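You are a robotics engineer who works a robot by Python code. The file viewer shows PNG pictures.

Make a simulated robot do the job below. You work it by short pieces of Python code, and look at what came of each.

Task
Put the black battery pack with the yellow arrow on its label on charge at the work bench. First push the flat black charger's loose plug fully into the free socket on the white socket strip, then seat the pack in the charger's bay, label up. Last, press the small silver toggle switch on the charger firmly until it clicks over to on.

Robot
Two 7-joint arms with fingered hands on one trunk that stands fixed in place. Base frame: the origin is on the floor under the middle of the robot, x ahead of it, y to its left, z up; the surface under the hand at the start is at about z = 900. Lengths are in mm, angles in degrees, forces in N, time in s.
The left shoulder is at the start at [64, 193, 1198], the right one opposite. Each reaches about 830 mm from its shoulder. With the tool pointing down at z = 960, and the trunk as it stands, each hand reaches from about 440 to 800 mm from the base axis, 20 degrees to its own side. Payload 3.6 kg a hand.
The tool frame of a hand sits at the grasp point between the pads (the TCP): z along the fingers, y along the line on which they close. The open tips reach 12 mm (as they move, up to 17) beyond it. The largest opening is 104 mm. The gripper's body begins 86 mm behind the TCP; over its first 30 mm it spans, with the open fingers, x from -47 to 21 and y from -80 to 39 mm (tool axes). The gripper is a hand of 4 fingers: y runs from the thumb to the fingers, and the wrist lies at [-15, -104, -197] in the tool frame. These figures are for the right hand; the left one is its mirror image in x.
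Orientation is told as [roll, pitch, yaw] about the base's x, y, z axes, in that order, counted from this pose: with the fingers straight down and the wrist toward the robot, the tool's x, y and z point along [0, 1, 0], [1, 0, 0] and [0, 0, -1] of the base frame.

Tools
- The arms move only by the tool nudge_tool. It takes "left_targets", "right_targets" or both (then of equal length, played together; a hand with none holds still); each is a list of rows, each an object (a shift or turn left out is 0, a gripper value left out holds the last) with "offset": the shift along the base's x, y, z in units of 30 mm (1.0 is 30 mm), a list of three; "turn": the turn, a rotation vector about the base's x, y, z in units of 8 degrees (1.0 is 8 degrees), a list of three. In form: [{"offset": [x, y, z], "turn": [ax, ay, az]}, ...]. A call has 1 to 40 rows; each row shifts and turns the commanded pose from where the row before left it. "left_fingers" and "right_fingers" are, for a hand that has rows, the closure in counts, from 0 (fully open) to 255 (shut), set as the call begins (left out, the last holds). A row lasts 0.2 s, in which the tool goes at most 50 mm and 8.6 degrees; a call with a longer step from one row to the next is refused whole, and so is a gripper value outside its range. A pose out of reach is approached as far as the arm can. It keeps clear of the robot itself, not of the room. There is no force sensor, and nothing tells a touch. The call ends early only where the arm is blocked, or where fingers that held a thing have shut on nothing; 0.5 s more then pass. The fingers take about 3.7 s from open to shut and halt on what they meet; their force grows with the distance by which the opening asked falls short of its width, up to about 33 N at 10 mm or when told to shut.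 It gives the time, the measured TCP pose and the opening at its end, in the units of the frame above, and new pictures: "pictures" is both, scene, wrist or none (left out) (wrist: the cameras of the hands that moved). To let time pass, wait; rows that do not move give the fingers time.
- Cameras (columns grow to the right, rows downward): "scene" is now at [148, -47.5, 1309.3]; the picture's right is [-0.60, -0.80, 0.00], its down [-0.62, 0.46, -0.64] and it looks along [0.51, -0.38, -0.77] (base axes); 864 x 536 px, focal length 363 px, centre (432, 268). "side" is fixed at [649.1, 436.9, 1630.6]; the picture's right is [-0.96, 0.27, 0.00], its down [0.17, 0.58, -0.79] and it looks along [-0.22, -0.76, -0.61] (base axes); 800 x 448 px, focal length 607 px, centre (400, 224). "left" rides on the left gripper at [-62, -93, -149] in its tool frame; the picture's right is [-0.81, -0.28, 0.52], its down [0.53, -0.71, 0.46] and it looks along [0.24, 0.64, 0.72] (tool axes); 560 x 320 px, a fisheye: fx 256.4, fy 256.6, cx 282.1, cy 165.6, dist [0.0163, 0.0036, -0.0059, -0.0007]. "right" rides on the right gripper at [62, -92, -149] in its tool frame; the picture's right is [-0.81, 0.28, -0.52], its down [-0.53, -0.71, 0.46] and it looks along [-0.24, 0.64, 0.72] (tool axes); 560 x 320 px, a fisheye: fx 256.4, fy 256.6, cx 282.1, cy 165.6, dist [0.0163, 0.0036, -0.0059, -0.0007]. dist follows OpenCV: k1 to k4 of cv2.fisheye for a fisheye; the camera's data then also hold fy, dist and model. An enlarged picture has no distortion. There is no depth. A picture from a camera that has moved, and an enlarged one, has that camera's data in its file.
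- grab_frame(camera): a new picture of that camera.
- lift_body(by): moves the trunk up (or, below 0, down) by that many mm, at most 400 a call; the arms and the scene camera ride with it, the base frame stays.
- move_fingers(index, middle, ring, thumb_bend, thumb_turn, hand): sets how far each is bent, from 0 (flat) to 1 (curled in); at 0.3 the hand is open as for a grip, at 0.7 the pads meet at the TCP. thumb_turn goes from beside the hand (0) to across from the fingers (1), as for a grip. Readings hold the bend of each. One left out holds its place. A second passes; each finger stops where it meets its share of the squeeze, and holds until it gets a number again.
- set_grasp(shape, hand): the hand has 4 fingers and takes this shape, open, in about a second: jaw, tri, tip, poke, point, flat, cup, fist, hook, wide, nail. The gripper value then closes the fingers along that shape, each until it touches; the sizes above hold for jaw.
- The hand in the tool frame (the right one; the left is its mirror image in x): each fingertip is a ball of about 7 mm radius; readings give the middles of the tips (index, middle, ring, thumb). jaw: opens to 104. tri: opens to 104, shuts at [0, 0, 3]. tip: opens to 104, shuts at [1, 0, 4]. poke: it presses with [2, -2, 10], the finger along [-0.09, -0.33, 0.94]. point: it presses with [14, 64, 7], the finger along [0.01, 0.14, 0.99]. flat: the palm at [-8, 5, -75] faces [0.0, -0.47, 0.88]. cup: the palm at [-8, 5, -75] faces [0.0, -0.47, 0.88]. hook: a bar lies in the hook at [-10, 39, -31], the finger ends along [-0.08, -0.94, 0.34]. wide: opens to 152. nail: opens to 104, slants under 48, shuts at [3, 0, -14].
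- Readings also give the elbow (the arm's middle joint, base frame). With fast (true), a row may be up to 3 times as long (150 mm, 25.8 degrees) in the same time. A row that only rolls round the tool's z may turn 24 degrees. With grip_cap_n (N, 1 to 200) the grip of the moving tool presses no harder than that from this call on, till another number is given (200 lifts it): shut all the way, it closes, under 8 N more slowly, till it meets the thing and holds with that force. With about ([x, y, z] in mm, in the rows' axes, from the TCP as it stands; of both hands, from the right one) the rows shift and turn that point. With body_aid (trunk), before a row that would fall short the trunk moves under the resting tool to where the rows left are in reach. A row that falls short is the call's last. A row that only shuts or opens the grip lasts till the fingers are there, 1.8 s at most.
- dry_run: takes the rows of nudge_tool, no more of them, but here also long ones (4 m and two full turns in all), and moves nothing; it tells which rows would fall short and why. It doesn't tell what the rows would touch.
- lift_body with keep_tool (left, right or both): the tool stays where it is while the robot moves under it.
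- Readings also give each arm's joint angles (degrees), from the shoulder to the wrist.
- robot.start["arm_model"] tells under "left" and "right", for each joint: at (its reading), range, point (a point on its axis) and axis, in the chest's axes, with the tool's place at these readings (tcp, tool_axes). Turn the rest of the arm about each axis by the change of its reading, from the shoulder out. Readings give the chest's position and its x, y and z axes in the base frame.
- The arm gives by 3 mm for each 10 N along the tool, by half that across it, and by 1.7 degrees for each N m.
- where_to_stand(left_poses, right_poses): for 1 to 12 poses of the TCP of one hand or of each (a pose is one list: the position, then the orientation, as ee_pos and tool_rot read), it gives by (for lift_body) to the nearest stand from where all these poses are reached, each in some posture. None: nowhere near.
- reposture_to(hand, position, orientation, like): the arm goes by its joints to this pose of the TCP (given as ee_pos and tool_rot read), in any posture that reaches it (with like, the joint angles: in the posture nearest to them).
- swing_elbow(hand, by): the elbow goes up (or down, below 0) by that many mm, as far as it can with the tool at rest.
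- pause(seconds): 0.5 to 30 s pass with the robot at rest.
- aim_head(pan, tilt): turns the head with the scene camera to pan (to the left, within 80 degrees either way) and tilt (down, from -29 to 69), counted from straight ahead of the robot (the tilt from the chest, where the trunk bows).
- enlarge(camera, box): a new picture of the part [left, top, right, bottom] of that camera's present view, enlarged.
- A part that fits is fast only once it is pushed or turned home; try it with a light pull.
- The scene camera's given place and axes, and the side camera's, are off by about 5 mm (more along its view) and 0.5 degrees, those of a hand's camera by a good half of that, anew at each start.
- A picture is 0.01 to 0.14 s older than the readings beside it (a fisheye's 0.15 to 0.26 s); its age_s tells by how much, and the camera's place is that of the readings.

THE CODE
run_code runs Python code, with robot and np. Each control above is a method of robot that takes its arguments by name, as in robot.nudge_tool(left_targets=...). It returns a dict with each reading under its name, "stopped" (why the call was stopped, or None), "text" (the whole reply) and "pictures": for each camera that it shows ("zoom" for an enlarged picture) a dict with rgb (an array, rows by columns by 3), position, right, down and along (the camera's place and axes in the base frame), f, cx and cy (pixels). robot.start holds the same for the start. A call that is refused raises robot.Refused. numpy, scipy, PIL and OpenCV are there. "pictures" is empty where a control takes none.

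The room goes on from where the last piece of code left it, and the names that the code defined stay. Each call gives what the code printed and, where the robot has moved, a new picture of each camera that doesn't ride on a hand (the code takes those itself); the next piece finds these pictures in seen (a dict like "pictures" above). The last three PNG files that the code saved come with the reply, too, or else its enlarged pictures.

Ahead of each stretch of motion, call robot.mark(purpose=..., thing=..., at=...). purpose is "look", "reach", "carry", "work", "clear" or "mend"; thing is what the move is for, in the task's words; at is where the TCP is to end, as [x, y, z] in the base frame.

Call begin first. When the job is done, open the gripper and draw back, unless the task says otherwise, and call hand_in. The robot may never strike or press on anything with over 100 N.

Request:
begin()

```text
The code runs in /workdir/runs/start0.
time_s: 0.0
left_ee_pos: [451.7, -16.2, 1216.3]
left_tool_rot: [0.0, 0.0, 0.2]
left_grip_width: 103.5
left_shape: jaw
left_bend: [0.3, 0.3, 0.3, 0.3, 0.97]
left_fingertips: [[-6.1, 58.4, 3.3], [11.8, 59.3, 4.2], [27.3, 59.6, 0.5], [-0.2, -58.7, 2.6]]
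left_joint angles: [135.9, 19.4, -70.6, 106.5, -101.8, 107.2, -97.3]
left_elbow: [344.5, 269.3, 1311.6]
right_ee_pos: [359.3, -375.2, 1183.6]
right_tool_rot: [0.0, 0.0, 0.0]
right_grip_width: 103.9
right_shape: jaw
right_bend: [0.3, 0.3, 0.3, 0.3, 0.97]
right_fingertips: [[6.3, 58.0, 2.5], [-10.3, 59.9, 3.9], [-28.0, 59.4, 0.4], [0.0, -59.5, 2.4]]
right_joint angles: [29.2, 81.8, 44.5, 125.0, 90.5, -102.8, 29.8]
right_elbow: [86.7, -502.6, 1175.8]
trunk travel left (down, up): [-429.0, 107.0]
chest position: [45.6, -0.0, 1206.6]
chest axes: [[0.9021, 0.0, -0.4316], [0.0, 1.0, 0.0], [0.4316, 0.0, 0.9021]]
head pan, tilt: [-37.1, 50.5]
at 0 s; pictures: scene, side
```

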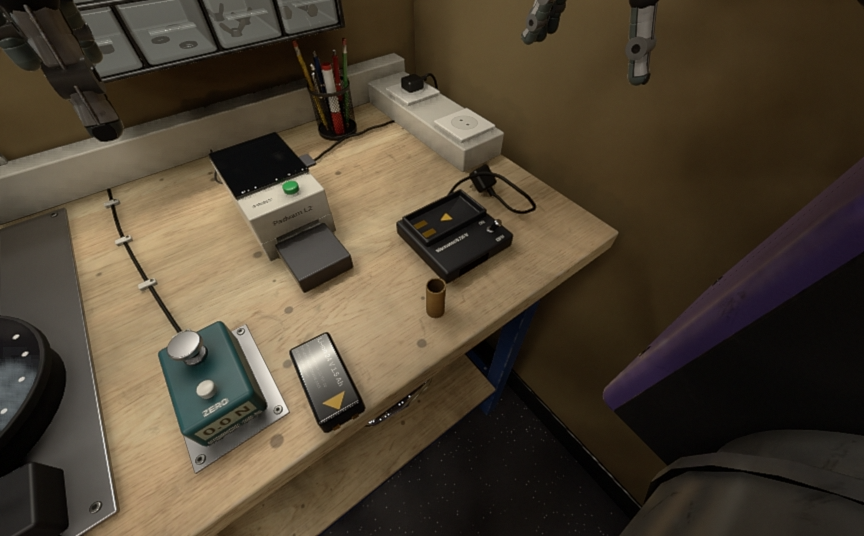

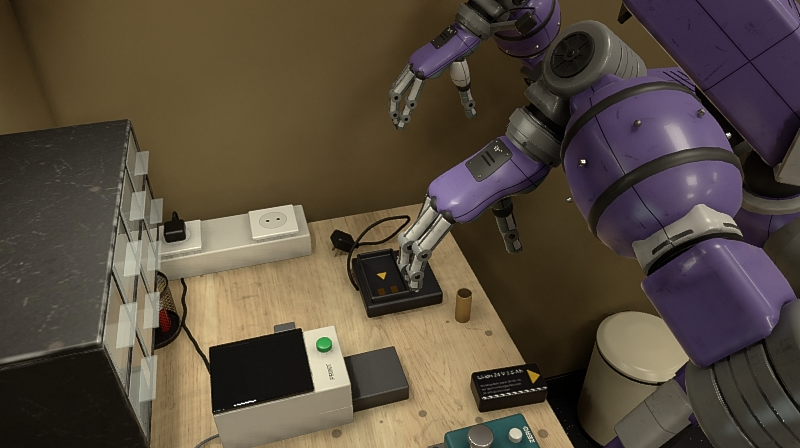

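```python
from PIL import Image
import json
print(robot.start.keys())
print(robot.start['arm_model'])
P0=robot.start['pictures']
for k,v in P0.items():
    print(k,{a:b for a,b in v.items() if a!='rgb'})
Z={}
def zoom(cam,box,name):
    r=robot.enlarge(camera=cam,box=box)
    p=r['pictures']['zoom']; Z[name]=p
    Image.fromarray(p['rgb']).save(name+'.png')
    print(name,p['rgb'].shape,{a:b for a,b in p.items() if a!='rgb'})
    return p
zoom('scene',[430,140,550,230],'s_plug')
zoom('scene',[385,175,525,290],'s_chg')
zoom('side',[310,200,430,290],'d_plug')
```

```text
dict_keys(['stopped', 'text', 'time_s', 'left_ee_pos', 'left_tool_rot', 'left_grip_width', 'left_shape', 'left_bend', 'left_fingertips', 'left_joint angles', 'left_elbow', 'right_ee_pos', 'right_tool_rot', 'right_grip_width', 'right_shape', 'right_bend', 'right_fingertips', 'right_joint angles', 'right_elbow', 'trunk travel left (down, up)', 'chest position', 'chest axes', 'head pan, tilt', 'pictures', 'arm_model'])
{'left': {'at': [135.85, 19.42, -70.64, 106.55, -101.77, 107.19, -97.26], 'range': [[-66.0, 170.0], [-23.0, 147.0], [-147.0, 147.0], [2.0, 144.0], [-164.0, 164.0], [-115.0, 115.0], [-172.0, 172.0]], 'point': [[20.0, 124.6, 0.0], [20.0, 192.6, 0.0], [81.5, 223.7, 63.3], [224.4, 270.4, 224.4], [223.6, 185.0, 269.6], [183.4, -0.6, 317.5], [232.2, -0.6, 292.2]], 'axis': [[0.0, -1.0, 0.0], [-0.7175, 0.0, 0.6965], [-0.6569, -0.3325, -0.6767], [0.7538, -0.3126, -0.578], [0.2056, 0.9476, -0.2444], [0.4572, 0.1278, 0.8801], [-0.8874, -0.0005, 0.4611]], 'slides': [False, False, False, False, False, False, False], 'tcp': [362.7, -15.5, 184.6], 'tool_axes': [[-0.001, 1.0, -0.001], [0.9022, 0.0014, 0.4312], [0.4312, -0.0004, -0.9022]]}, 'right': {'at': [29.17, 81.75, 44.45, 125.01, 90.51, -102.76, 29.85],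 'range': [[-66.0, 170.0], [-23.0, 147.0], [-147.0, 147.0], [2.0, 144.0], [-164.0, 164.0], [-115.0, 115.0], [-172.0, 172.0]], 'point': [[20.0, -124.6, 0.0], [20.0, -192.6, 0.0], [26.5, -285.2, -11.7], [50.1, -504.3, -11.3], [74.4, -484.9, 80.2], [112.4, -389.8, 247.2], [161.2, -389.8, 221.8]], 'axis': [[0.0, -1.0, 0.0], [-0.8732, 0.0, -0.4874], [0.0699, -0.9897, -0.1252], [-0.9558, -0.1024, 0.2755], [0.1937, 0.4855, 0.8525], [0.2295, -0.8673, 0.4418], [0.8875, 0.0001, -0.4608]], 'slides': [False, False, False, False, False, False, False], 'tcp': [291.7, -374.8, 114.3], 'tool_axes': [[-0.0002, 1.0, -0.0001], [0.9021, 0.0002, 0.4315], [0.4315, 0.0, -0.9021]]}}
scene {'position': array([ 148. ,  -47.5, 1309.3]), 'right': array([-0.6026, -0.7981,  0.    ]), 'down': array([-0.6156,  0.4648, -0.6364]), 'along': array([ 0.5079, -0.3835, -0.7713]), 'f': 362.7, 'cx': 432.0, 'cy': 268.0, 'age_s': 0.078}
right {'position': array([ 266.1, -313.7, 1332.1]), 'right': array([ 0.2773, -0.8099,  0.5169]), 'down': array([-0.7128, -0.5341, -0.4545]), 'along': array([ 0.6442, -0.2424, -0.7254]), 'f': 256.4, 'cx': 282.1, 'cy': 165.6, 'fy': 256.6, 'dist': array([ 0.0163,  0.0036, -0.0059, -0.0007]), 'model': 'fisheye', 'age_s': 0.175}
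left {'position': array([ 359.4,  -78.5, 1366.2]), 'right': array([-0.2742, -0.8111, -0.5167]), 'down': array([-0.7127,  0.5321, -0.4571]), 'along': array([ 0.6457,  0.243 , -0.7239]), 'f': 256.4, 'cx': 282.1, 'cy': 165.6, 'fy': 256.6, 'dist': array([ 0.0163,  0.0036, -0.0059, -0.0007]), 'model': 'fisheye', 'age_s': 0.199}
side {'position': array([ 649.1,  436.9, 1630.6]), 'right': array([-0.9619,  0.2735,  0.    ]), 'down': array([ 0.1664,  0.585 , -0.7938]), 'along': array([-0.2171, -0.7635, -0.6081]), 'f': 606.8, 'cx': 400.0, 'cy': 224.0, 'age_s': 0.092}
s_plug (536, 864, 3) {'position': array([ 148. ,  -47.5, 1309.3]), 'right': array([-0.6026, -0.7981,  0.    ]), 'down': array([-0.6156,  0.4648, -0.6364]), 'along': array([ 0.5079, -0.3835, -0.7713]), 'f': 2159.8, 'cx': 86.6, 'cy': 762.3, 'age_s': 0.078}
s_chg (536, 864, 3) {'position': array([ 148. ,  -47.5, 1309.3]), 'right': array([-0.6026, -0.7981,  0.    ]), 'down': array([-0.6156,  0.4648, -0.6364]), 'along': array([ 0.5079, -0.3835, -0.7713]), 'f': 1690.3, 'cx': 324.8, 'cy': 433.5, 'age_s': 0.078}
d_plug (448, 800, 3) {'position': array([ 649.1,  436.9, 1630.6]), 'right': array([-0.9619,  0.2735,  0.    ]), 'down': array([ 0.1664,  0.585 , -0.7938]), 'along': array([-0.2171, -0.7635, -0.6081]), 'f': 3020.4, 'cx': 549.3, 'cy': 119.5, 'age_s': 0.092}
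at 0 s; pictures: s_plug.png, s_chg.png, d_plug.png
```

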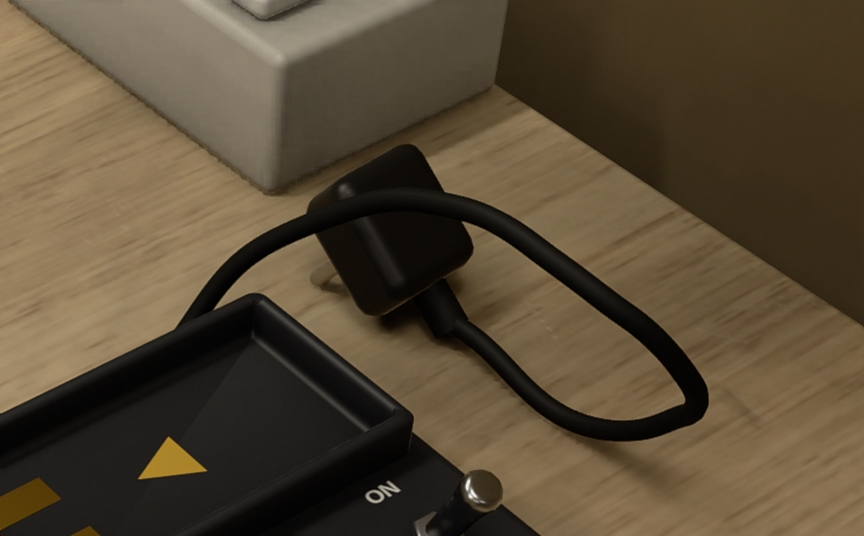

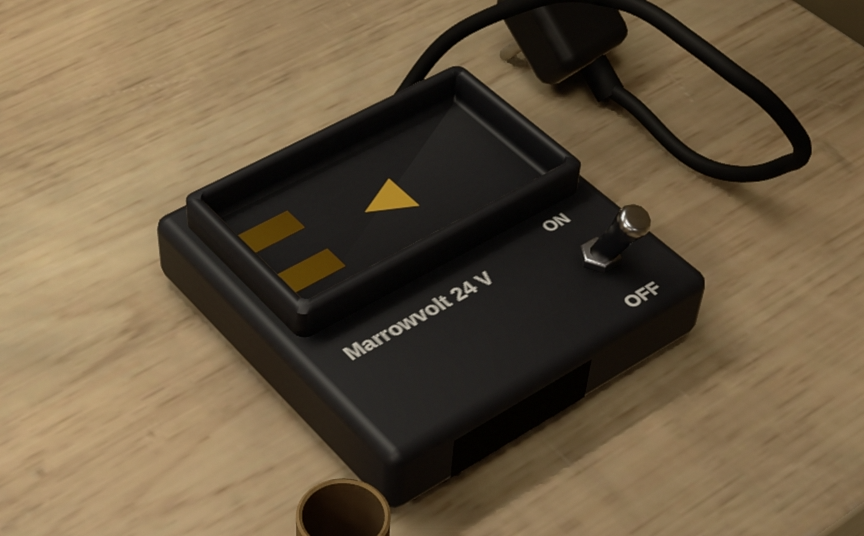

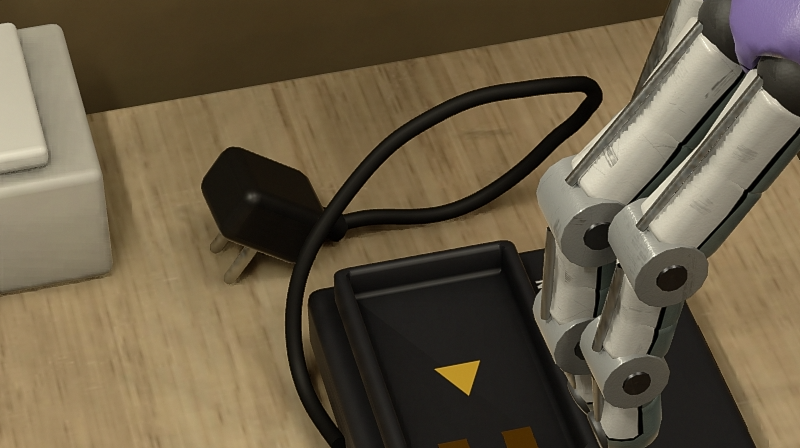

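```python
zoom('scene',[425,95,510,150],'s_sock')
zoom('side',[235,195,320,250],'d_sock')
zoom('scene',[270,320,390,440],'s_pack')
```

```text
s_sock (536, 864, 3) {'position': array([ 148. ,  -47.5, 1309.3]), 'right': array([-0.6026, -0.7981,  0.    ]), 'down': array([-0.6156,  0.4648, -0.6364]), 'along': array([ 0.5079, -0.3835, -0.7713]), 'f': 3534.3, 'cx': 86.0, 'cy': 1686.0, 'age_s': 0.078}
d_sock (448, 800, 3) {'position': array([ 649.1,  436.9, 1630.6]), 'right': array([-0.9619,  0.2735,  0.    ]), 'down': array([ 0.1664,  0.585 , -0.7938]), 'along': array([-0.2171, -0.7635, -0.6081]), 'f': 4942.5, 'cx': 1397.8, 'cy': 236.2, 'age_s': 0.092}
s_pack (536, 864, 3) {'position': array([ 148. ,  -47.5, 1309.3]), 'right': array([-0.6026, -0.7981,  0.    ]), 'down': array([-0.6156,  0.4648, -0.6364]), 'along': array([ 0.5079, -0.3835, -0.7713]), 'f': 1619.9, 'cx': 887.6, 'cy': -232.3, 'age_s': 0.078}
at 0 s; pictures: s_sock.png, d_sock.png, s_pack.png
```

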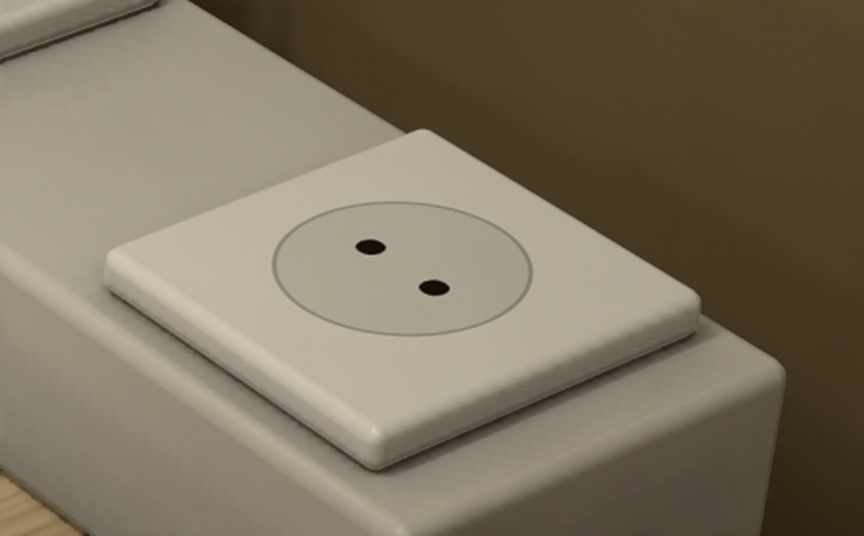

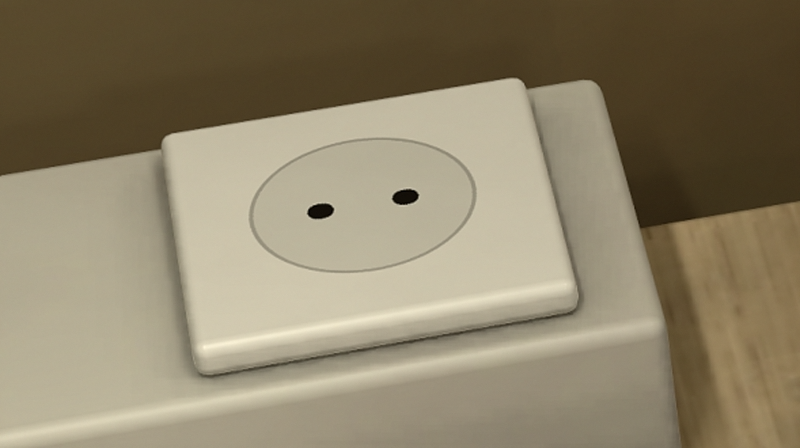

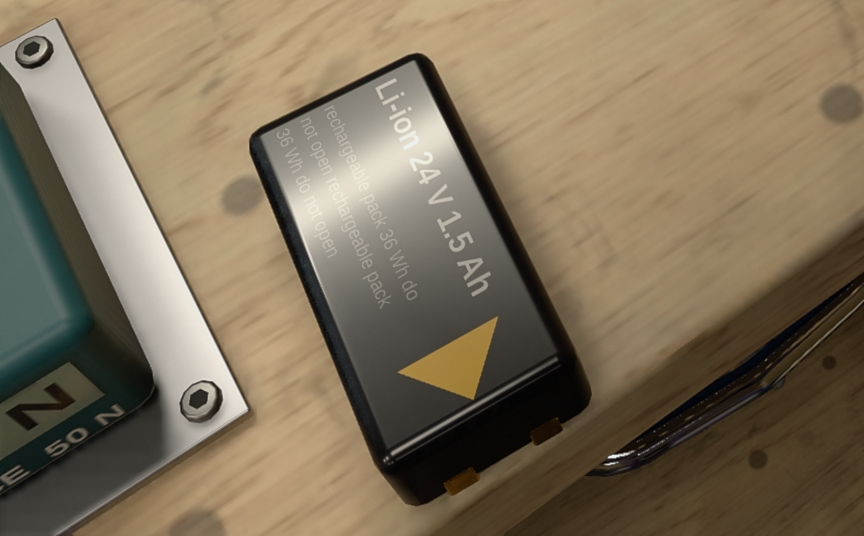

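```python
zoom('side',[455,350,565,425],'d_pack')
for c in ['right','left']:
    Image.fromarray(P0[c]['rgb']).resize((1120,640),Image.LANCZOS).save(c+'0.png')
```

```text
d_pack (448, 800, 3) {'position': array([ 649.1,  436.9, 1630.6]), 'right': array([-0.9619,  0.2735,  0.    ]), 'down': array([ 0.1664,  0.585 , -0.7938]), 'along': array([-0.2171, -0.7635, -0.6081]), 'f': 3624.5, 'cx': -257.1, 'cy': -752.6, 'age_s': 0.092}
at 0 s; pictures: d_pack.png, right0.png, left0.png
```

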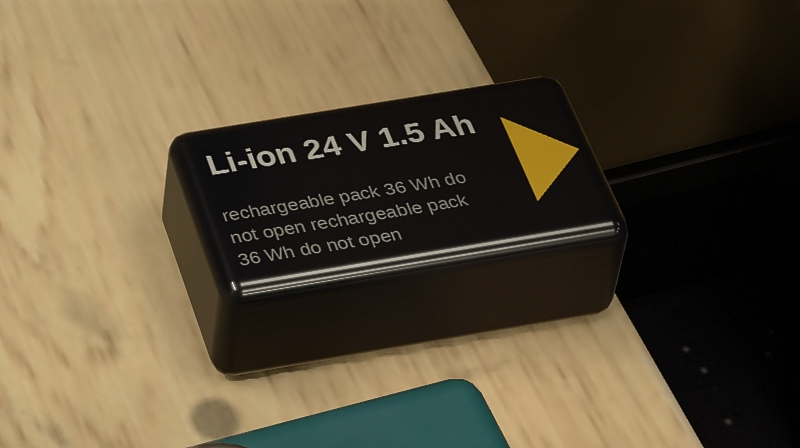

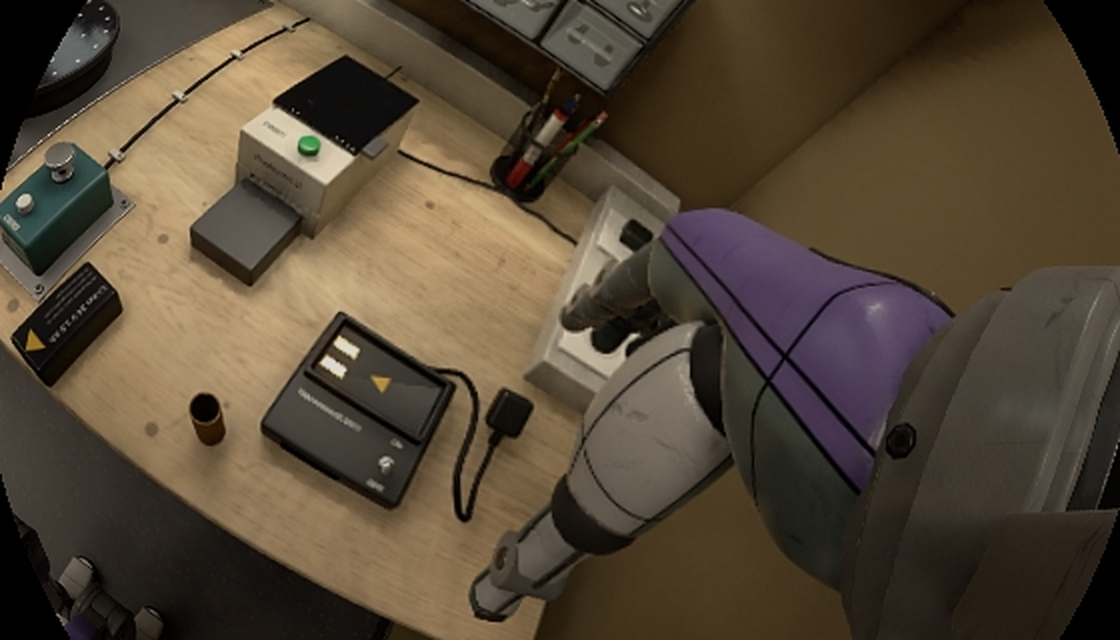

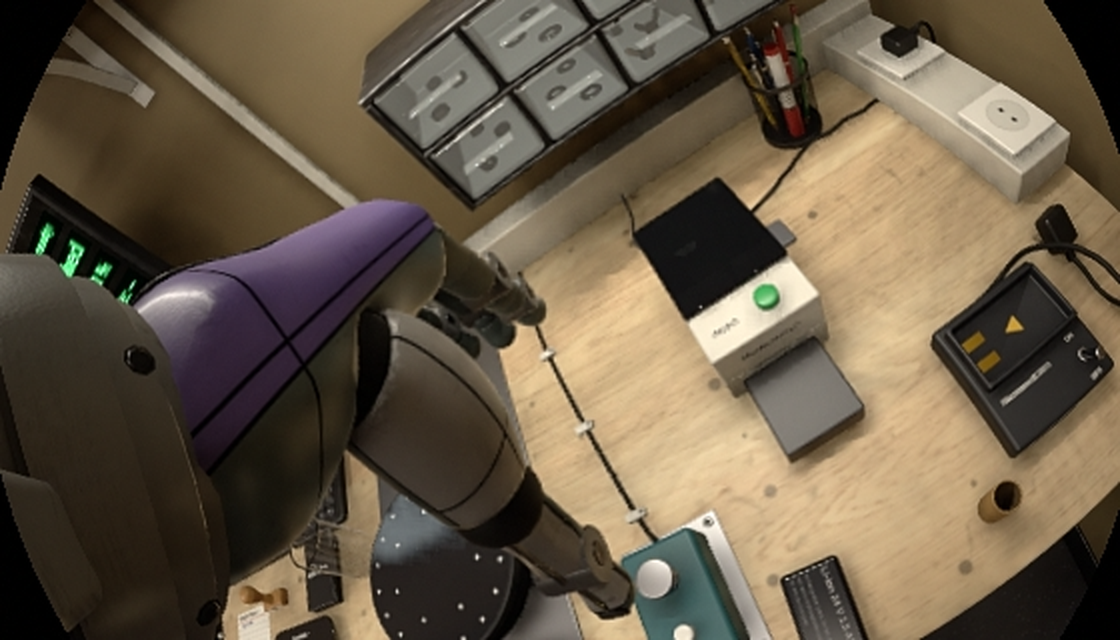

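```python
zoom('right',[215,175,295,240],'r_plug')
zoom('left',[490,85,560,145],'l_plug')
zoom('right',[125,150,245,260],'r_chg')
```

```text
r_plug (560, 560, 3) {'position': array([ 266.1, -313.7, 1332.1]), 'right': array([ 0.2773, -0.8099,  0.5169]), 'down': array([-0.7128, -0.5341, -0.4545]), 'along': array([ 0.6442, -0.2424, -0.7254]), 'f': 1714.1, 'cx': 471.4, 'cy': -12.6, 'age_s': 0.175}
l_plug (560, 560, 3) {'position': array([ 359.4,  -78.5, 1366.2]), 'right': array([-0.2742, -0.8111, -0.5167]), 'down': array([-0.7127,  0.5321, -0.4571]), 'along': array([ 0.6457,  0.243 , -0.7239]), 'f': 610.8, 'cx': -634.2, 'cy': 484.3, 'age_s': 0.199}
r_chg (560, 560, 3) {'position': array([ 266.1, -313.7, 1332.1]), 'right': array([ 0.2773, -0.8099,  0.5169]), 'down': array([-0.7128, -0.5341, -0.4545]), 'along': array([ 0.6442, -0.2424, -0.7254]), 'f': 950.4, 'cx': 698.4, 'cy': 102.9, 'age_s': 0.175}
at 0 s; pictures: r_plug.png, l_plug.png, r_chg.png
```

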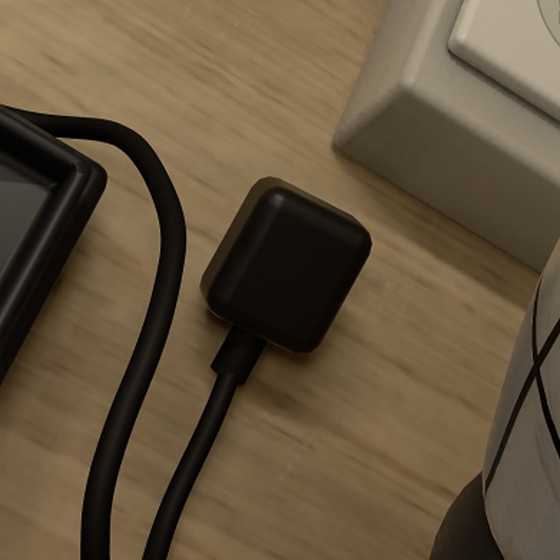

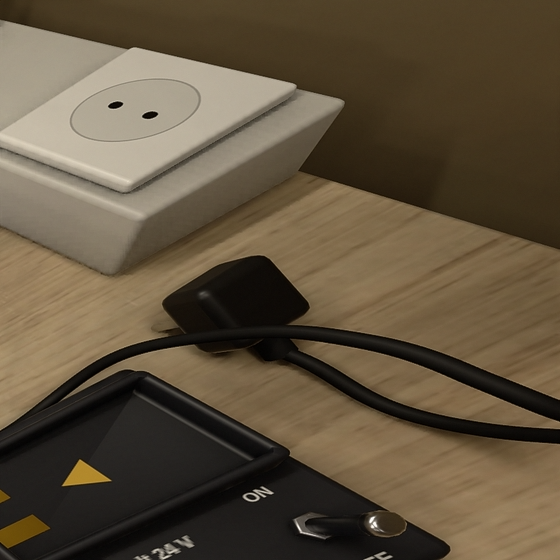

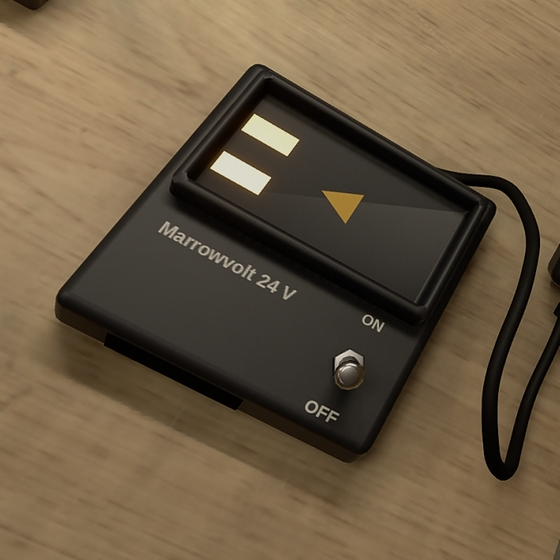

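```python
def ray(p,uv):
    d=p['along']+p['right']*(uv[0]-p['cx'])/p['f']+p['down']*(uv[1]-p['cy'])/p['f']
    return np.array(p['position'],float),d/np.linalg.norm(d)
def proj(p,X):
    d=np.array(X,float)-p['position']
    z=d@p['along']
    return np.stack([p['cx']+p['f']*(d@p['right'])/z,p['cy']+p['f']*(d@p['down'])/z],-1)
def tri(obs,ZZ=None):
    ZZ=ZZ or Z
    A=np.zeros((3,3));b=np.zeros(3);R=[]
    for n,uv in obs.items():
        o,d=ray(ZZ[n],uv);M=np.eye(3)-np.outer(d,d);A+=M;b+=M@o;R.append((o,M))
    X=np.linalg.solve(A,b)
    return X.round(1),[round(float(np.linalg.norm(M@(X-o))),1) for o,M in R]
def onz(p,uv,z):
    o,d=ray(p,uv);return (o+d*(z-o[2])/d[2]).round(1)
F={'hA':{'s_sock':(370.5,246.5),'d_sock':(320.5,211),'l_plug':(115.5,104.5)},
'hB':{'s_sock':(434,287.5),'d_sock':(405.5,196.5),'l_plug':(150,115)},
'bt':{'s_chg':(365,212),'d_plug':(469,395.5),'l_plug':(61,486),'r_chg':(321,190)},
'bf':{'s_chg':(389,177.5),'d_plug':(434,369),'l_plug':(80,459),'r_chg':(364.5,195)},
'bn':{'s_chg':(419,206.5),'d_plug':(480,360.5),'l_plug':(112,486),'r_chg':(346,224.5)},
'pt':{'s_pack':(474,400),'d_pack':(579,149)},
'pr':{'s_pack':(498.5,316),'d_pack':(500,117)},
'pl':{'s_pack':(397.5,371.5),'d_pack':(538,201)},
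'sw':{'s_chg':(635,220),'l_plug':(385,523),'r_chg':(349,376)},
}
for k,v in F.items(): print(k,*tri(v))
zoom('right',[0,120,75,200],'r_pack')
zoom('left',[370,260,450,320],'l_pack')
zoom('left',[455,125,560,235],'l_chg')
```

```text
hA [ 641.6 -488.7  955.9] [2.1, 2.5, 4.4]
hB [ 622.3 -488.8  955.8] [2.0, 2.3, 4.1]
bt [ 466.2 -303.3  927.9] [1.0, 0.9, 3.9, 5.2]
bf [ 474.4 -320.   927.8] [1.0, 0.9, 3.9, 5.1]
bn [ 457.4 -319.6  927.1] [1.1, 1.6, 1.9, 4.2]
pt [304.  -46.2 930.5] [0.9, 0.9]
pr [318.  -60.1 930.5] [0.8, 0.8]
pl [320.3 -35.  930.6] [1.0, 1.0]
sw [ 392.3 -350.7  953.9] [0.4, 4.2, 4.2]
r_pack (560, 560, 3) {'position': array([ 266.1, -313.7, 1332.1]), 'right': array([ 0.2773, -0.8099,  0.5169]), 'down': array([-0.7128, -0.5341, -0.4545]), 'along': array([ 0.6442, -0.2424, -0.7254]), 'f': 614.4, 'cx': 1192.2, 'cy': 304.3, 'age_s': 0.175}
l_pack (560, 560, 3) {'position': array([ 359.4,  -78.5, 1366.2]), 'right': array([-0.2742, -0.8111, -0.5167]), 'down': array([-0.7127,  0.5321, -0.4571]), 'along': array([ 0.6457,  0.243 , -0.7239]), 'f': 1086.2, 'cx': -405.6, 'cy': -381.1, 'age_s': 0.199}
l_chg (560, 560, 3) {'position': array([ 359.4,  -78.5, 1366.2]), 'right': array([-0.2742, -0.8111, -0.5167]), 'down': array([-0.7127,  0.5321, -0.4571]), 'along': array([ 0.6457,  0.243 , -0.7239]), 'f': 496.7, 'cx': -393.7, 'cy': 228.2, 'age_s': 0.199}
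at 0 s; pictures: r_pack.png, l_pack.png, l_chg.png
```

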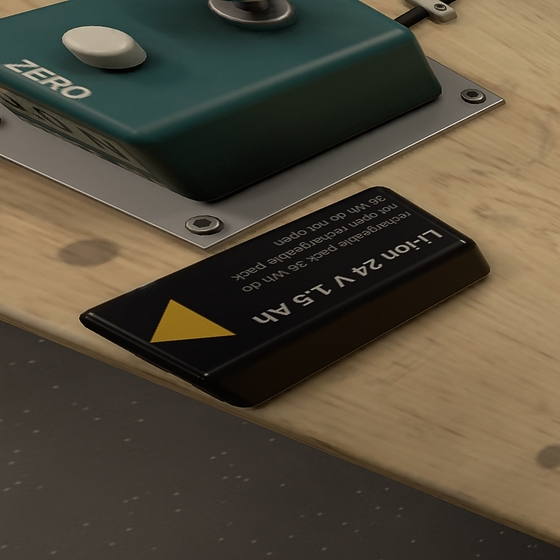

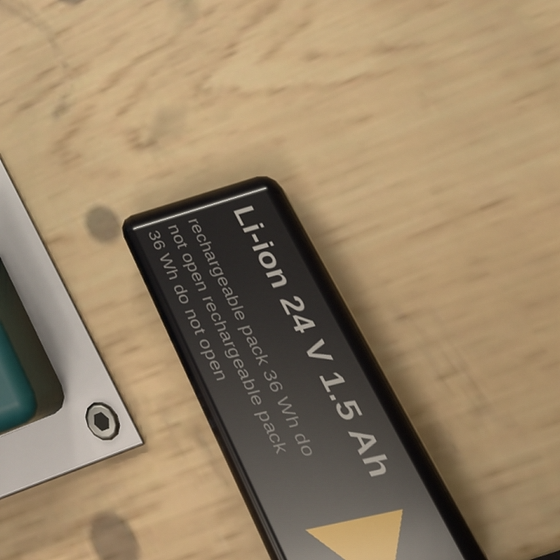

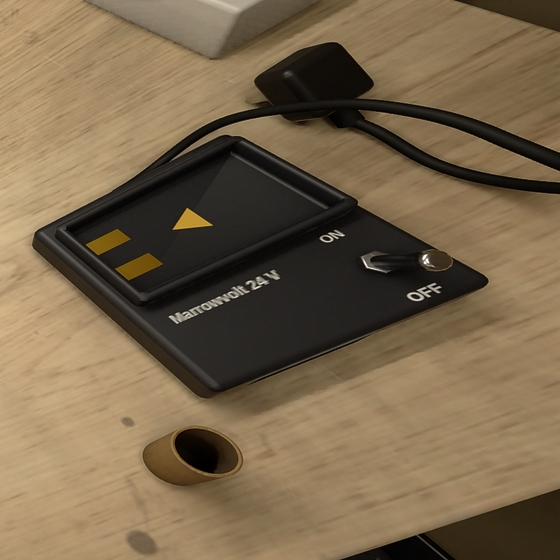

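```python
import cv2, pickle
from scipy.spatial.transform import Rotation as Ro
from scipy.optimize import least_squares
def projfull(p,X):
    d=np.array(X,float)-p['position']
    x,y,z=d@p['right'],d@p['down'],d@p['along']
    if p.get('model')=='fisheye':
        r=np.hypot(x,y);th=np.arctan2(r,z);k=p['dist']
        td=th*(1+k[0]*th**2+k[1]*th**4+k[2]*th**6+k[3]*th**8)
        return np.stack([p['cx']+p['f']*td*x/r,p['cy']+p['fy']*td*y/r],-1)
    return np.stack([p['cx']+p['f']*x/z,p['cy']+p['f']*y/z],-1)
def zq(cam,box,name=None):
    r=robot.enlarge(camera=cam,box=[int(round(b)) for b in box]);p=r['pictures']['zoom'];p['cam']=cam
    if name: Z[name]=p
    return p
def zat(cam,full,X,half,name=None):
    u,v=projfull(full,X);H,W=full['rgb'].shape[:2]
    hx,hy=(half*W/H,half) if cam in('scene','side') else (half,half)
    u=np.clip(u,hx,W-hx);v=np.clip(v,hy,H-hy)
    return zq(cam,[u-hx,v-hy,u+hx,v+hy],name)
def rect(p,c,z,half,res):
    n=int(2*half/res);g=(np.arange(n)-(n-1)/2)*res
    XX=np.stack(np.broadcast_arrays(c[0]-g[:,None],c[1]-g[None,:],z),-1)
    uv=proj(p,XX).astype(np.float32)
    return cv2.remap(p['rgb'],uv[...,0]-0.5,uv[...,1]-0.5,cv2.INTER_LINEAR)
spots=[(560,-330),(340,-200),(350,-450),(640,-350),(420,-130),(520,-230),(520,-40),(700,-300),(330,-290),(500,-490)]
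T={}
rows=[]
for i,s in enumerate(spots):
    row=[]
    for cam,h in [('scene',45),('side',40),('right',30),('left',30)]:
        p=zat(cam,P0[cam],[s[0],s[1],900],h);T[i,cam]=p
        row.append(rect(p,s,900,40,0.4))
    rows.append(np.vstack(row))
Image.fromarray(np.hstack(rows)).save('tiles.png')
```

```text
at 0 s; pictures: tiles.png
```

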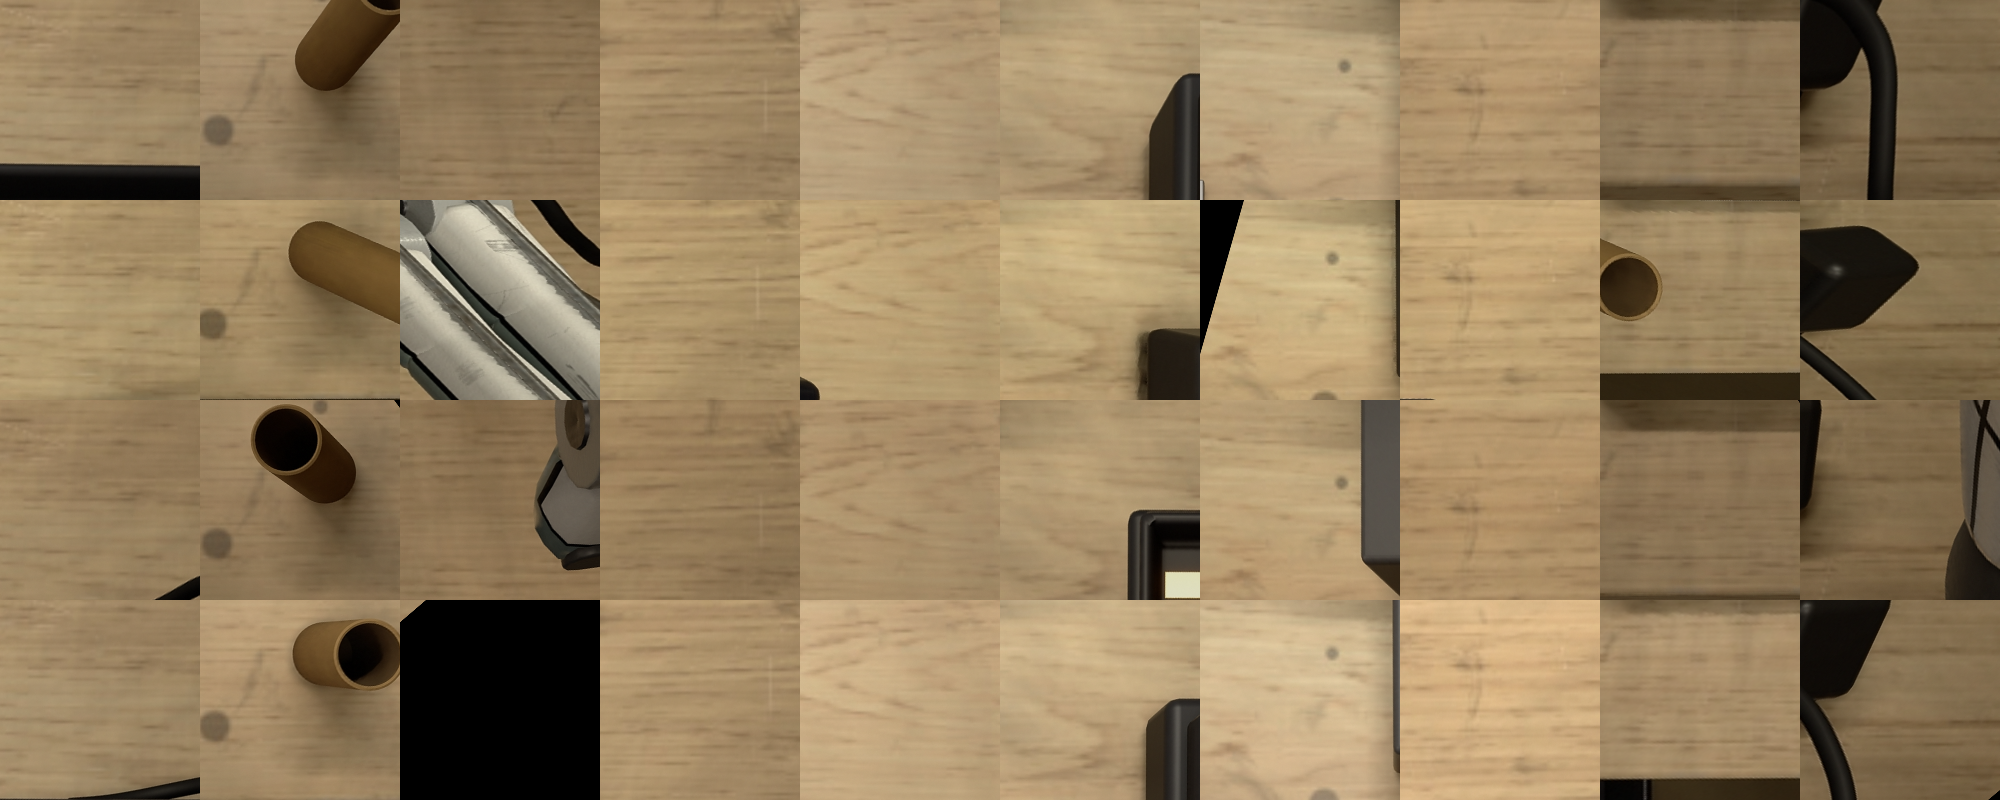

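```python
for n,p in Z.items():
    p['cam']={'s':'scene','d':'side','r':'right','l':'left'}[n[0]]
def hp(im):
    g=np.log(cv2.cvtColor(im,cv2.COLOR_RGB2GRAY).astype(np.float32)+10)
    return cv2.GaussianBlur(g,(0,0),1.3)-cv2.GaussianBlur(g,(0,0),7)
def match(pa,pb,c,z=900,half=16,srch=12,res=0.4):
    ia=rect(pa,c,z,half,res);ib=rect(pb,c,z,half+srch,res)
    if ia.mean(2).min()<60: return None
    a=hp(ia);b=hp(ib)
    m=cv2.matchTemplate(b,a,cv2.TM_CCOEFF_NORMED)
    _,mx,_,(j,i)=cv2.minMaxLoc(m)
    if mx<0.75 or i in(0,m.shape[0]-1) or j in (0,m.shape[1]-1): return None
    if ib[i:i+a.shape[0],j:j+a.shape[1]].mean(2).min()<50: return None
    di=0.5*(m[i-1,j]-m[i+1,j])/(m[i-1,j]-2*m[i,j]+m[i+1,j]);dj=0.5*(m[i,j-1]-m[i,j+1])/(m[i,j-1]-2*m[i,j]+m[i,j+1])
    o=(m.shape[0]-1)/2
    return proj(pb,[c[0]-(i+di-o)*res,c[1]-(j+dj-o)*res,z]),mx
TR=[] # (list of (pic,uv), ontable, X0)
for i,s in enumerate(spots):
    for dx,dy in [(-18,-18),(18,18),(-18,18),(18,-18)]:
        c=(s[0]+dx,s[1]+dy);obs=[(T[i,'scene'],proj(T[i,'scene'],[*c,900]))]
        for cam in ['side','right','left']:
            m=match(T[i,'scene'],T[i,cam],c)
            if m: obs.append((T[i,cam],m[0]))
        if len(obs)>1: TR.append((obs,True,np.array([*c,900.])))
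F['pt']['r_pack']=(149.5,343);F['pr']['r_pack']=(236.5,335);F['pl']['r_pack']=(171,298.5)
F['pr']['l_pack']=(403,509);F['pl']['l_pack']=(305,528.5)
for k,v in F.items():
    if k!='sw': TR.append(([(Z[n],np.array(uv)) for n,uv in v.items()],False,tri(v)[0]))
print(len(TR),[len(t[0]) for t in TR])
CAMS=['scene','side','right','left']
CAL={c:np.zeros(6) for c in CAMS}
def corr(p,cal=None):
    c=(cal or CAL)[p['cam']]
    R=np.stack([p['right'],p['down'],p['along']],1)
    U,_,Vt=np.linalg.svd(R);R=U@Vt
    R2=R@Ro.from_rotvec(np.radians(c[3:])).as_matrix()
    q=dict(p);q.update(position=p['position']+R@c[:3],right=R2[:,0],down=R2[:,1],along=R2[:,2]);return q
def BA(TR,extra=None):
    sig={'scene':[3,3,5,.3,.3,.3],'side':[3,3,5,.3,.3,.3],'right':[1.8,1.8,3,.2,.2,.2],'left':[1.8,1.8,3,.2,.2,.2]}
    def f(x):
        cal={c:x[6*i:6*i+6] for i,c in enumerate(CAMS)};zt=x[24];cache={}
        r=[cal[c]/sig[c] for c in CAMS]+[[(zt-900)/3]]
        for k,(obs,ont,X0) in enumerate(TR):
            X=x[25+3*k:28+3*k]
            if ont: r.append([(X[2]-zt)/0.1])
            for p,uv in obs:
                if id(p) not in cache: cache[id(p)]=corr(p,cal)
                o,d=ray(cache[id(p)],uv);v=X-o
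                r.append((v-d*(v@d))/0.3)
        if extra: r.append(extra(cal,x))
        return np.concatenate(r)
    x0=np.concatenate([np.concatenate([CAL[c] for c in CAMS]),[900]]+[t[2] for t in TR])
    s=least_squares(f,x0,method='lm')
    for i,c in enumerate(CAMS): CAL[c]=s.x[6*i:6*i+6];print(c,CAL[c].round(2))
    print('table',s.x[24],'rms',np.sqrt(np.mean(s.fun[25:]**2))*.3,'max',np.abs(s.fun[25:]).max()*.3)
    return s
s=BA(TR)
def ZC(): return {n:corr(p) for n,p in Z.items()}
zc=ZC()
for k,v in F.items(): print(k,*tri(v,zc))
```

```text
36 [4, 4, 3, 4, 2, 2, 4, 4, 4, 4, 4, 4, 3, 4, 4, 4, 3, 3, 3, 3, 4, 4, 4, 4, 3, 3, 3, 2, 3, 3, 4, 4, 4, 3, 4, 4]
scene [-2.36 -0.92 -6.26 -0.14  0.07 -0.28]
side [ 2.05 -1.61 -1.43 -0.03  0.02  0.07]
right [ 1.11 -1.7  -0.9   0.33  0.25  0.2 ]
left [ 2.43  1.39  3.49 -0.24  0.2   0.14]
table 899.4844294766594 rms 0.12749036859943255 max 1.2334182818847381
hA [ 637.7 -483.3  959.2] [0.1, 0.2, 0.3]
hB [ 618.6 -483.3  959.2] [0.1, 0.1, 0.1]
bt [ 465.5 -301.   931.1] [0.2, 0.1, 0.4, 0.2]
bf [ 473.6 -317.7  931.1] [0.2, 0.2, 0.2, 0.1]
bn [ 456.7 -317.3  930.5] [0.4, 0.6, 1.7, 0.7]
pt [302.4 -43.2 933.5] [0.0, 0.1, 0.1]
pr [316.4 -57.1 933.5] [0.0, 0.1, 0.1, 0.1]
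pl [318.8 -31.9 933.7] [0.1, 0.1, 0.1, 0.1]
sw [ 392.9 -349.2  955.4] [0.1, 0.5, 0.5]
at 0 s; pictures: none, as the robot has not moved
```

```python
pc,_=tri({'s_plug':(390,228),'d_plug':(262,203),'r_plug':(286,265),'l_plug':(236,304)},zc);print(pc,_)
def gam(im,g=0.5): return (255*(im/255.)**g).astype(np.uint8)
a=zat('scene',P0['scene'],pc+[-5,0,-5],26,'s_p2');b=zat('side',P0['side'],pc+[0,0,-5],22,'d_p2')
c=zat('right',P0['right'],pc+[-5,0,-5],24,'r_p2');d=zat('left',P0['left'],pc+[0,0,-5],20,'l_p2')
Image.fromarray(gam(a['rgb'])).save('a.png');Image.fromarray(gam(b['rgb'])).save('b.png');Image.fromarray(gam(np.hstack([c['rgb'],d['rgb']]))).save('c.png')
```

```text
[ 510.5 -430.1  925. ] [0.3, 0.6, 0.7, 0.7]
at 0 s; pictures: a.png, b.png, c.png
```

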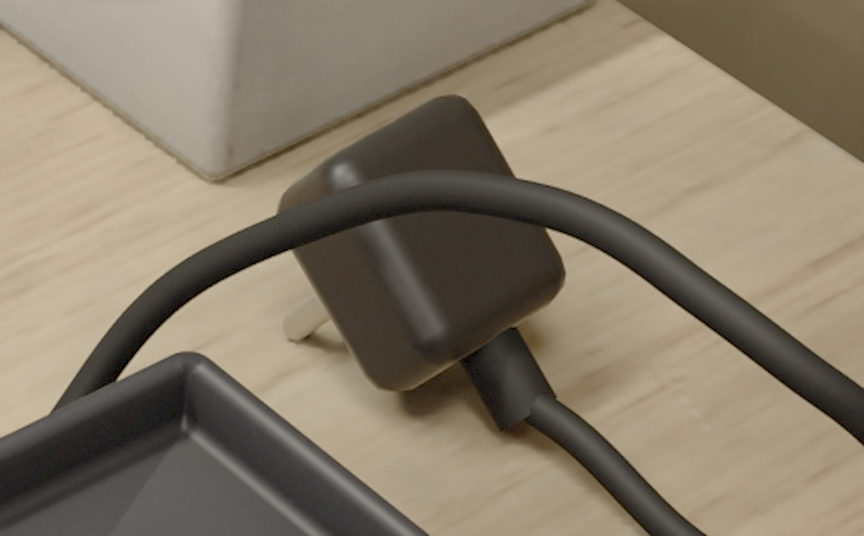

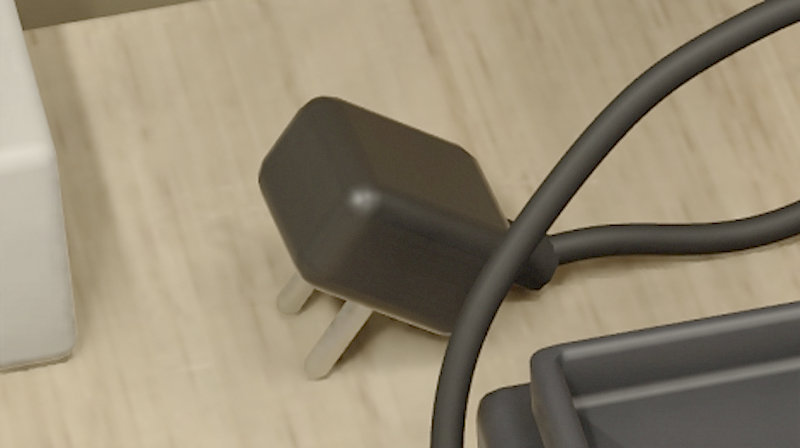

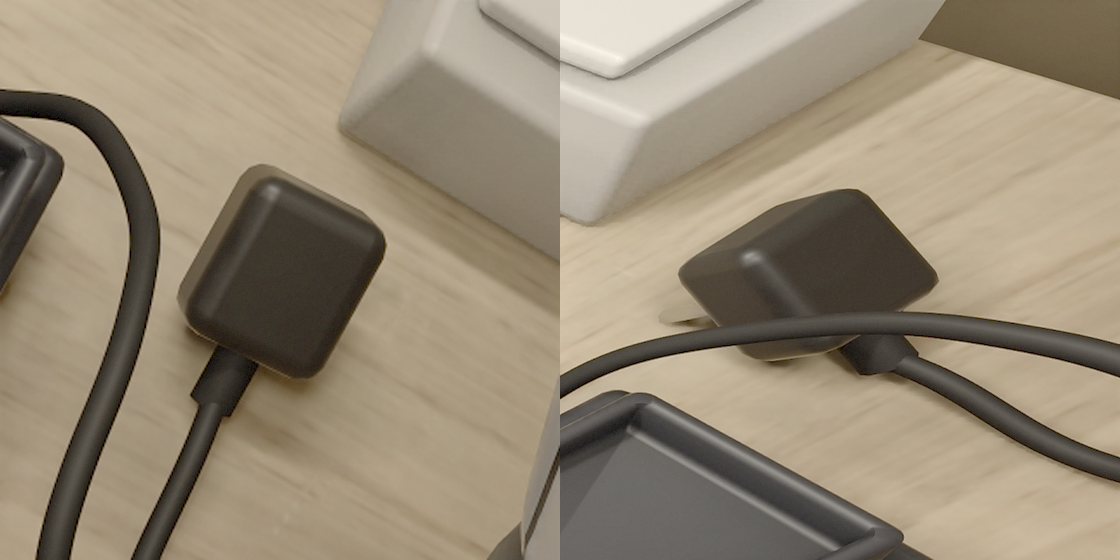

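```python
from scipy.ndimage import map_coordinates
from scipy.spatial import ConvexHull
zc=ZC()
# sphere directions
def fib(n):
    i=np.arange(n)+.5;ph=np.arccos(1-2*i/n);t=np.pi*(1+5**.5)*i
    return np.stack([np.cos(t)*np.sin(ph),np.sin(t)*np.sin(ph),np.cos(ph)],1)
SG=np.array([[a,b,c] for a in(-1,1) for b in(-1,1) for c in(-1,1)])
EDG=[(i,j) for i in range(8) for j in range(i) if np.abs(SG[i]-SG[j]).sum()==2]
def boxres(p,uvs,C,R,h,r):
    V=C+(SG*(np.array(h)-r))@R.T
    o=p['position'];hull=ConvexHull(proj(p,V));out=[]
    for uv in uvs:
        _,d=ray(p,uv);W=(V-o)-np.outer((V-o)@d,d)
        m=1e9
        for i,j in hull.simplices:
            e=W[j]-W[i];t=np.clip(-W[i]@e/(e@e),0,1);m=min(m,np.linalg.norm(W[i]+t*e))
        ins=(hull.equations[:,:2]@np.array(uv)+hull.equations[:,2]<0).all()
        out.append((-m if ins else m)-r)
    return np.array(out)
def ptres(p,uv,X):
    o,d=ray(p,uv);v=X-o;return v-d*(v@d)
def drawbox(im,p,C,R,h,r,col=(0,255,0)):
    V=C+(SG*(np.array(h)-r))@R.T
    pts=proj(p,(V[:,None]+r*fib(200)[None]).reshape(-1,3))
    hl=pts[ConvexHull(pts).vertices]
    cv2.polylines(im,[((hl-.5)*16).astype(np.int32)],True,col,1,cv2.LINE_AA,4)
def dot(im,p,X,col=(255,0,0),r=2):
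    uv=proj(p,X);cv2.circle(im,tuple(int(a) for a in ((uv-.5)*16)),int(r*16),col,1,cv2.LINE_AA,4)
def line(im,p,A,B,col=(255,0,0)):
    cv2.line(im,tuple(int(a) for a in((proj(p,A)-.5)*16)),tuple(int(a) for a in((proj(p,B)-.5)*16)),col,1,cv2.LINE_AA,4)
SIL={'s_p2':[(290,187),(320,165),(370,134),(420,106),(450,95),(472,106),(500,152),(555,247),(566,275),(550,302),(530,316),(440,374),(400,391),(376,384),(345,337),(305,272)],
'd_p2':[(322,96),(300,108),(275,143),(259,178),(275,222),(298,270),(330,294),(400,320),(440,335),(370,112),(440,137),(470,153),(495,197)],
'r_p2':[(262,164),(243,175),(215,225),(186,277),(177,298),(188,325),(205,340),(275,372),(300,379),(320,371),(350,317),(378,265),(386,242),(372,219),(330,196),(290,175)],
'l_p2':[(119,271),(150,246),(200,214),(222,203),(260,194),(290,189),(306,196),(340,233),(378,275),(365,294),(140,300),(210,360),(250,356)]}
PIN={'d_p2':[(317,368,1),(288,304,-1)],'s_p2':[(296,328,1)],'l_p2':[(111,317,1)]}
def f(x):
    C=x[:3];R=Ro.from_rotvec(x[3:6]).as_matrix();h=x[6:9];r=x[9]
    o=[boxres(zc[n],u,C,R,h,r) for n,u in SIL.items()]
    for n,l in PIN.items():
        for u,v,sg in l: o.append(ptres(zc[n],(u,v),C+R@[x[11],9.5*sg,-x[10]]))
    return np.concatenate(o)
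s=least_squares(f,np.r_[pc,0,-0.5,0,18,17,12,4,28,0]);x=s.x
print(x.round(2),np.abs(s.fun).max(),s.fun.std())
PC=x[:3];PR=Ro.from_rotvec(x[3:6]).as_matrix();PH=x[6:9];Pr=x[9];PL=x[10];Ppx=x[11]
print(PR.round(3),Ro.from_matrix(PR).as_euler('xyz',degrees=True))
print([ (PC+PR@[Ppx,9.5*sg,-PL]).round(1) for sg in(1,-1)])
def drawplug(im,p,C,R):
    drawbox(im,p,C,R,PH,Pr)
    for sg in(1,-1):
        line(im,p,C+R@[Ppx,9.5*sg,-PH[2]],C+R@[Ppx,9.5*sg,-PL]);dot(im,p,C+R@[Ppx,9.5*sg,-PL])
ims=[]
for n in SIL:
    im=gam(zc[n]['rgb']).copy();drawplug(im,zc[n],PC,PR);ims.append(im)
Image.fromarray(ims[0]).save('a.png');Image.fromarray(ims[1]).save('b.png');Image.fromarray(np.hstack(ims[2:])).save('c.png')
```

```text
[ 5.1027e+02 -4.2966e+02  9.2450e+02  2.0000e-02 -6.8000e-01  9.0000e-02
  1.9960e+01  1.7580e+01  1.1950e+01  5.8800e+00  2.9190e+01 -7.3000e-01] 0.5429739043897523 0.20856957025230438
[[ 0.777 -0.091 -0.623]
 [ 0.079  0.996 -0.047]
 [ 0.625 -0.012  0.78 ]] [ -0.90817731 -38.69084585   5.80908342]
[array([ 527. , -418.9,  901.2]), array([ 528.8, -437.8,  901.4])]
at 0 s; pictures: a.png, b.png, c.png
```

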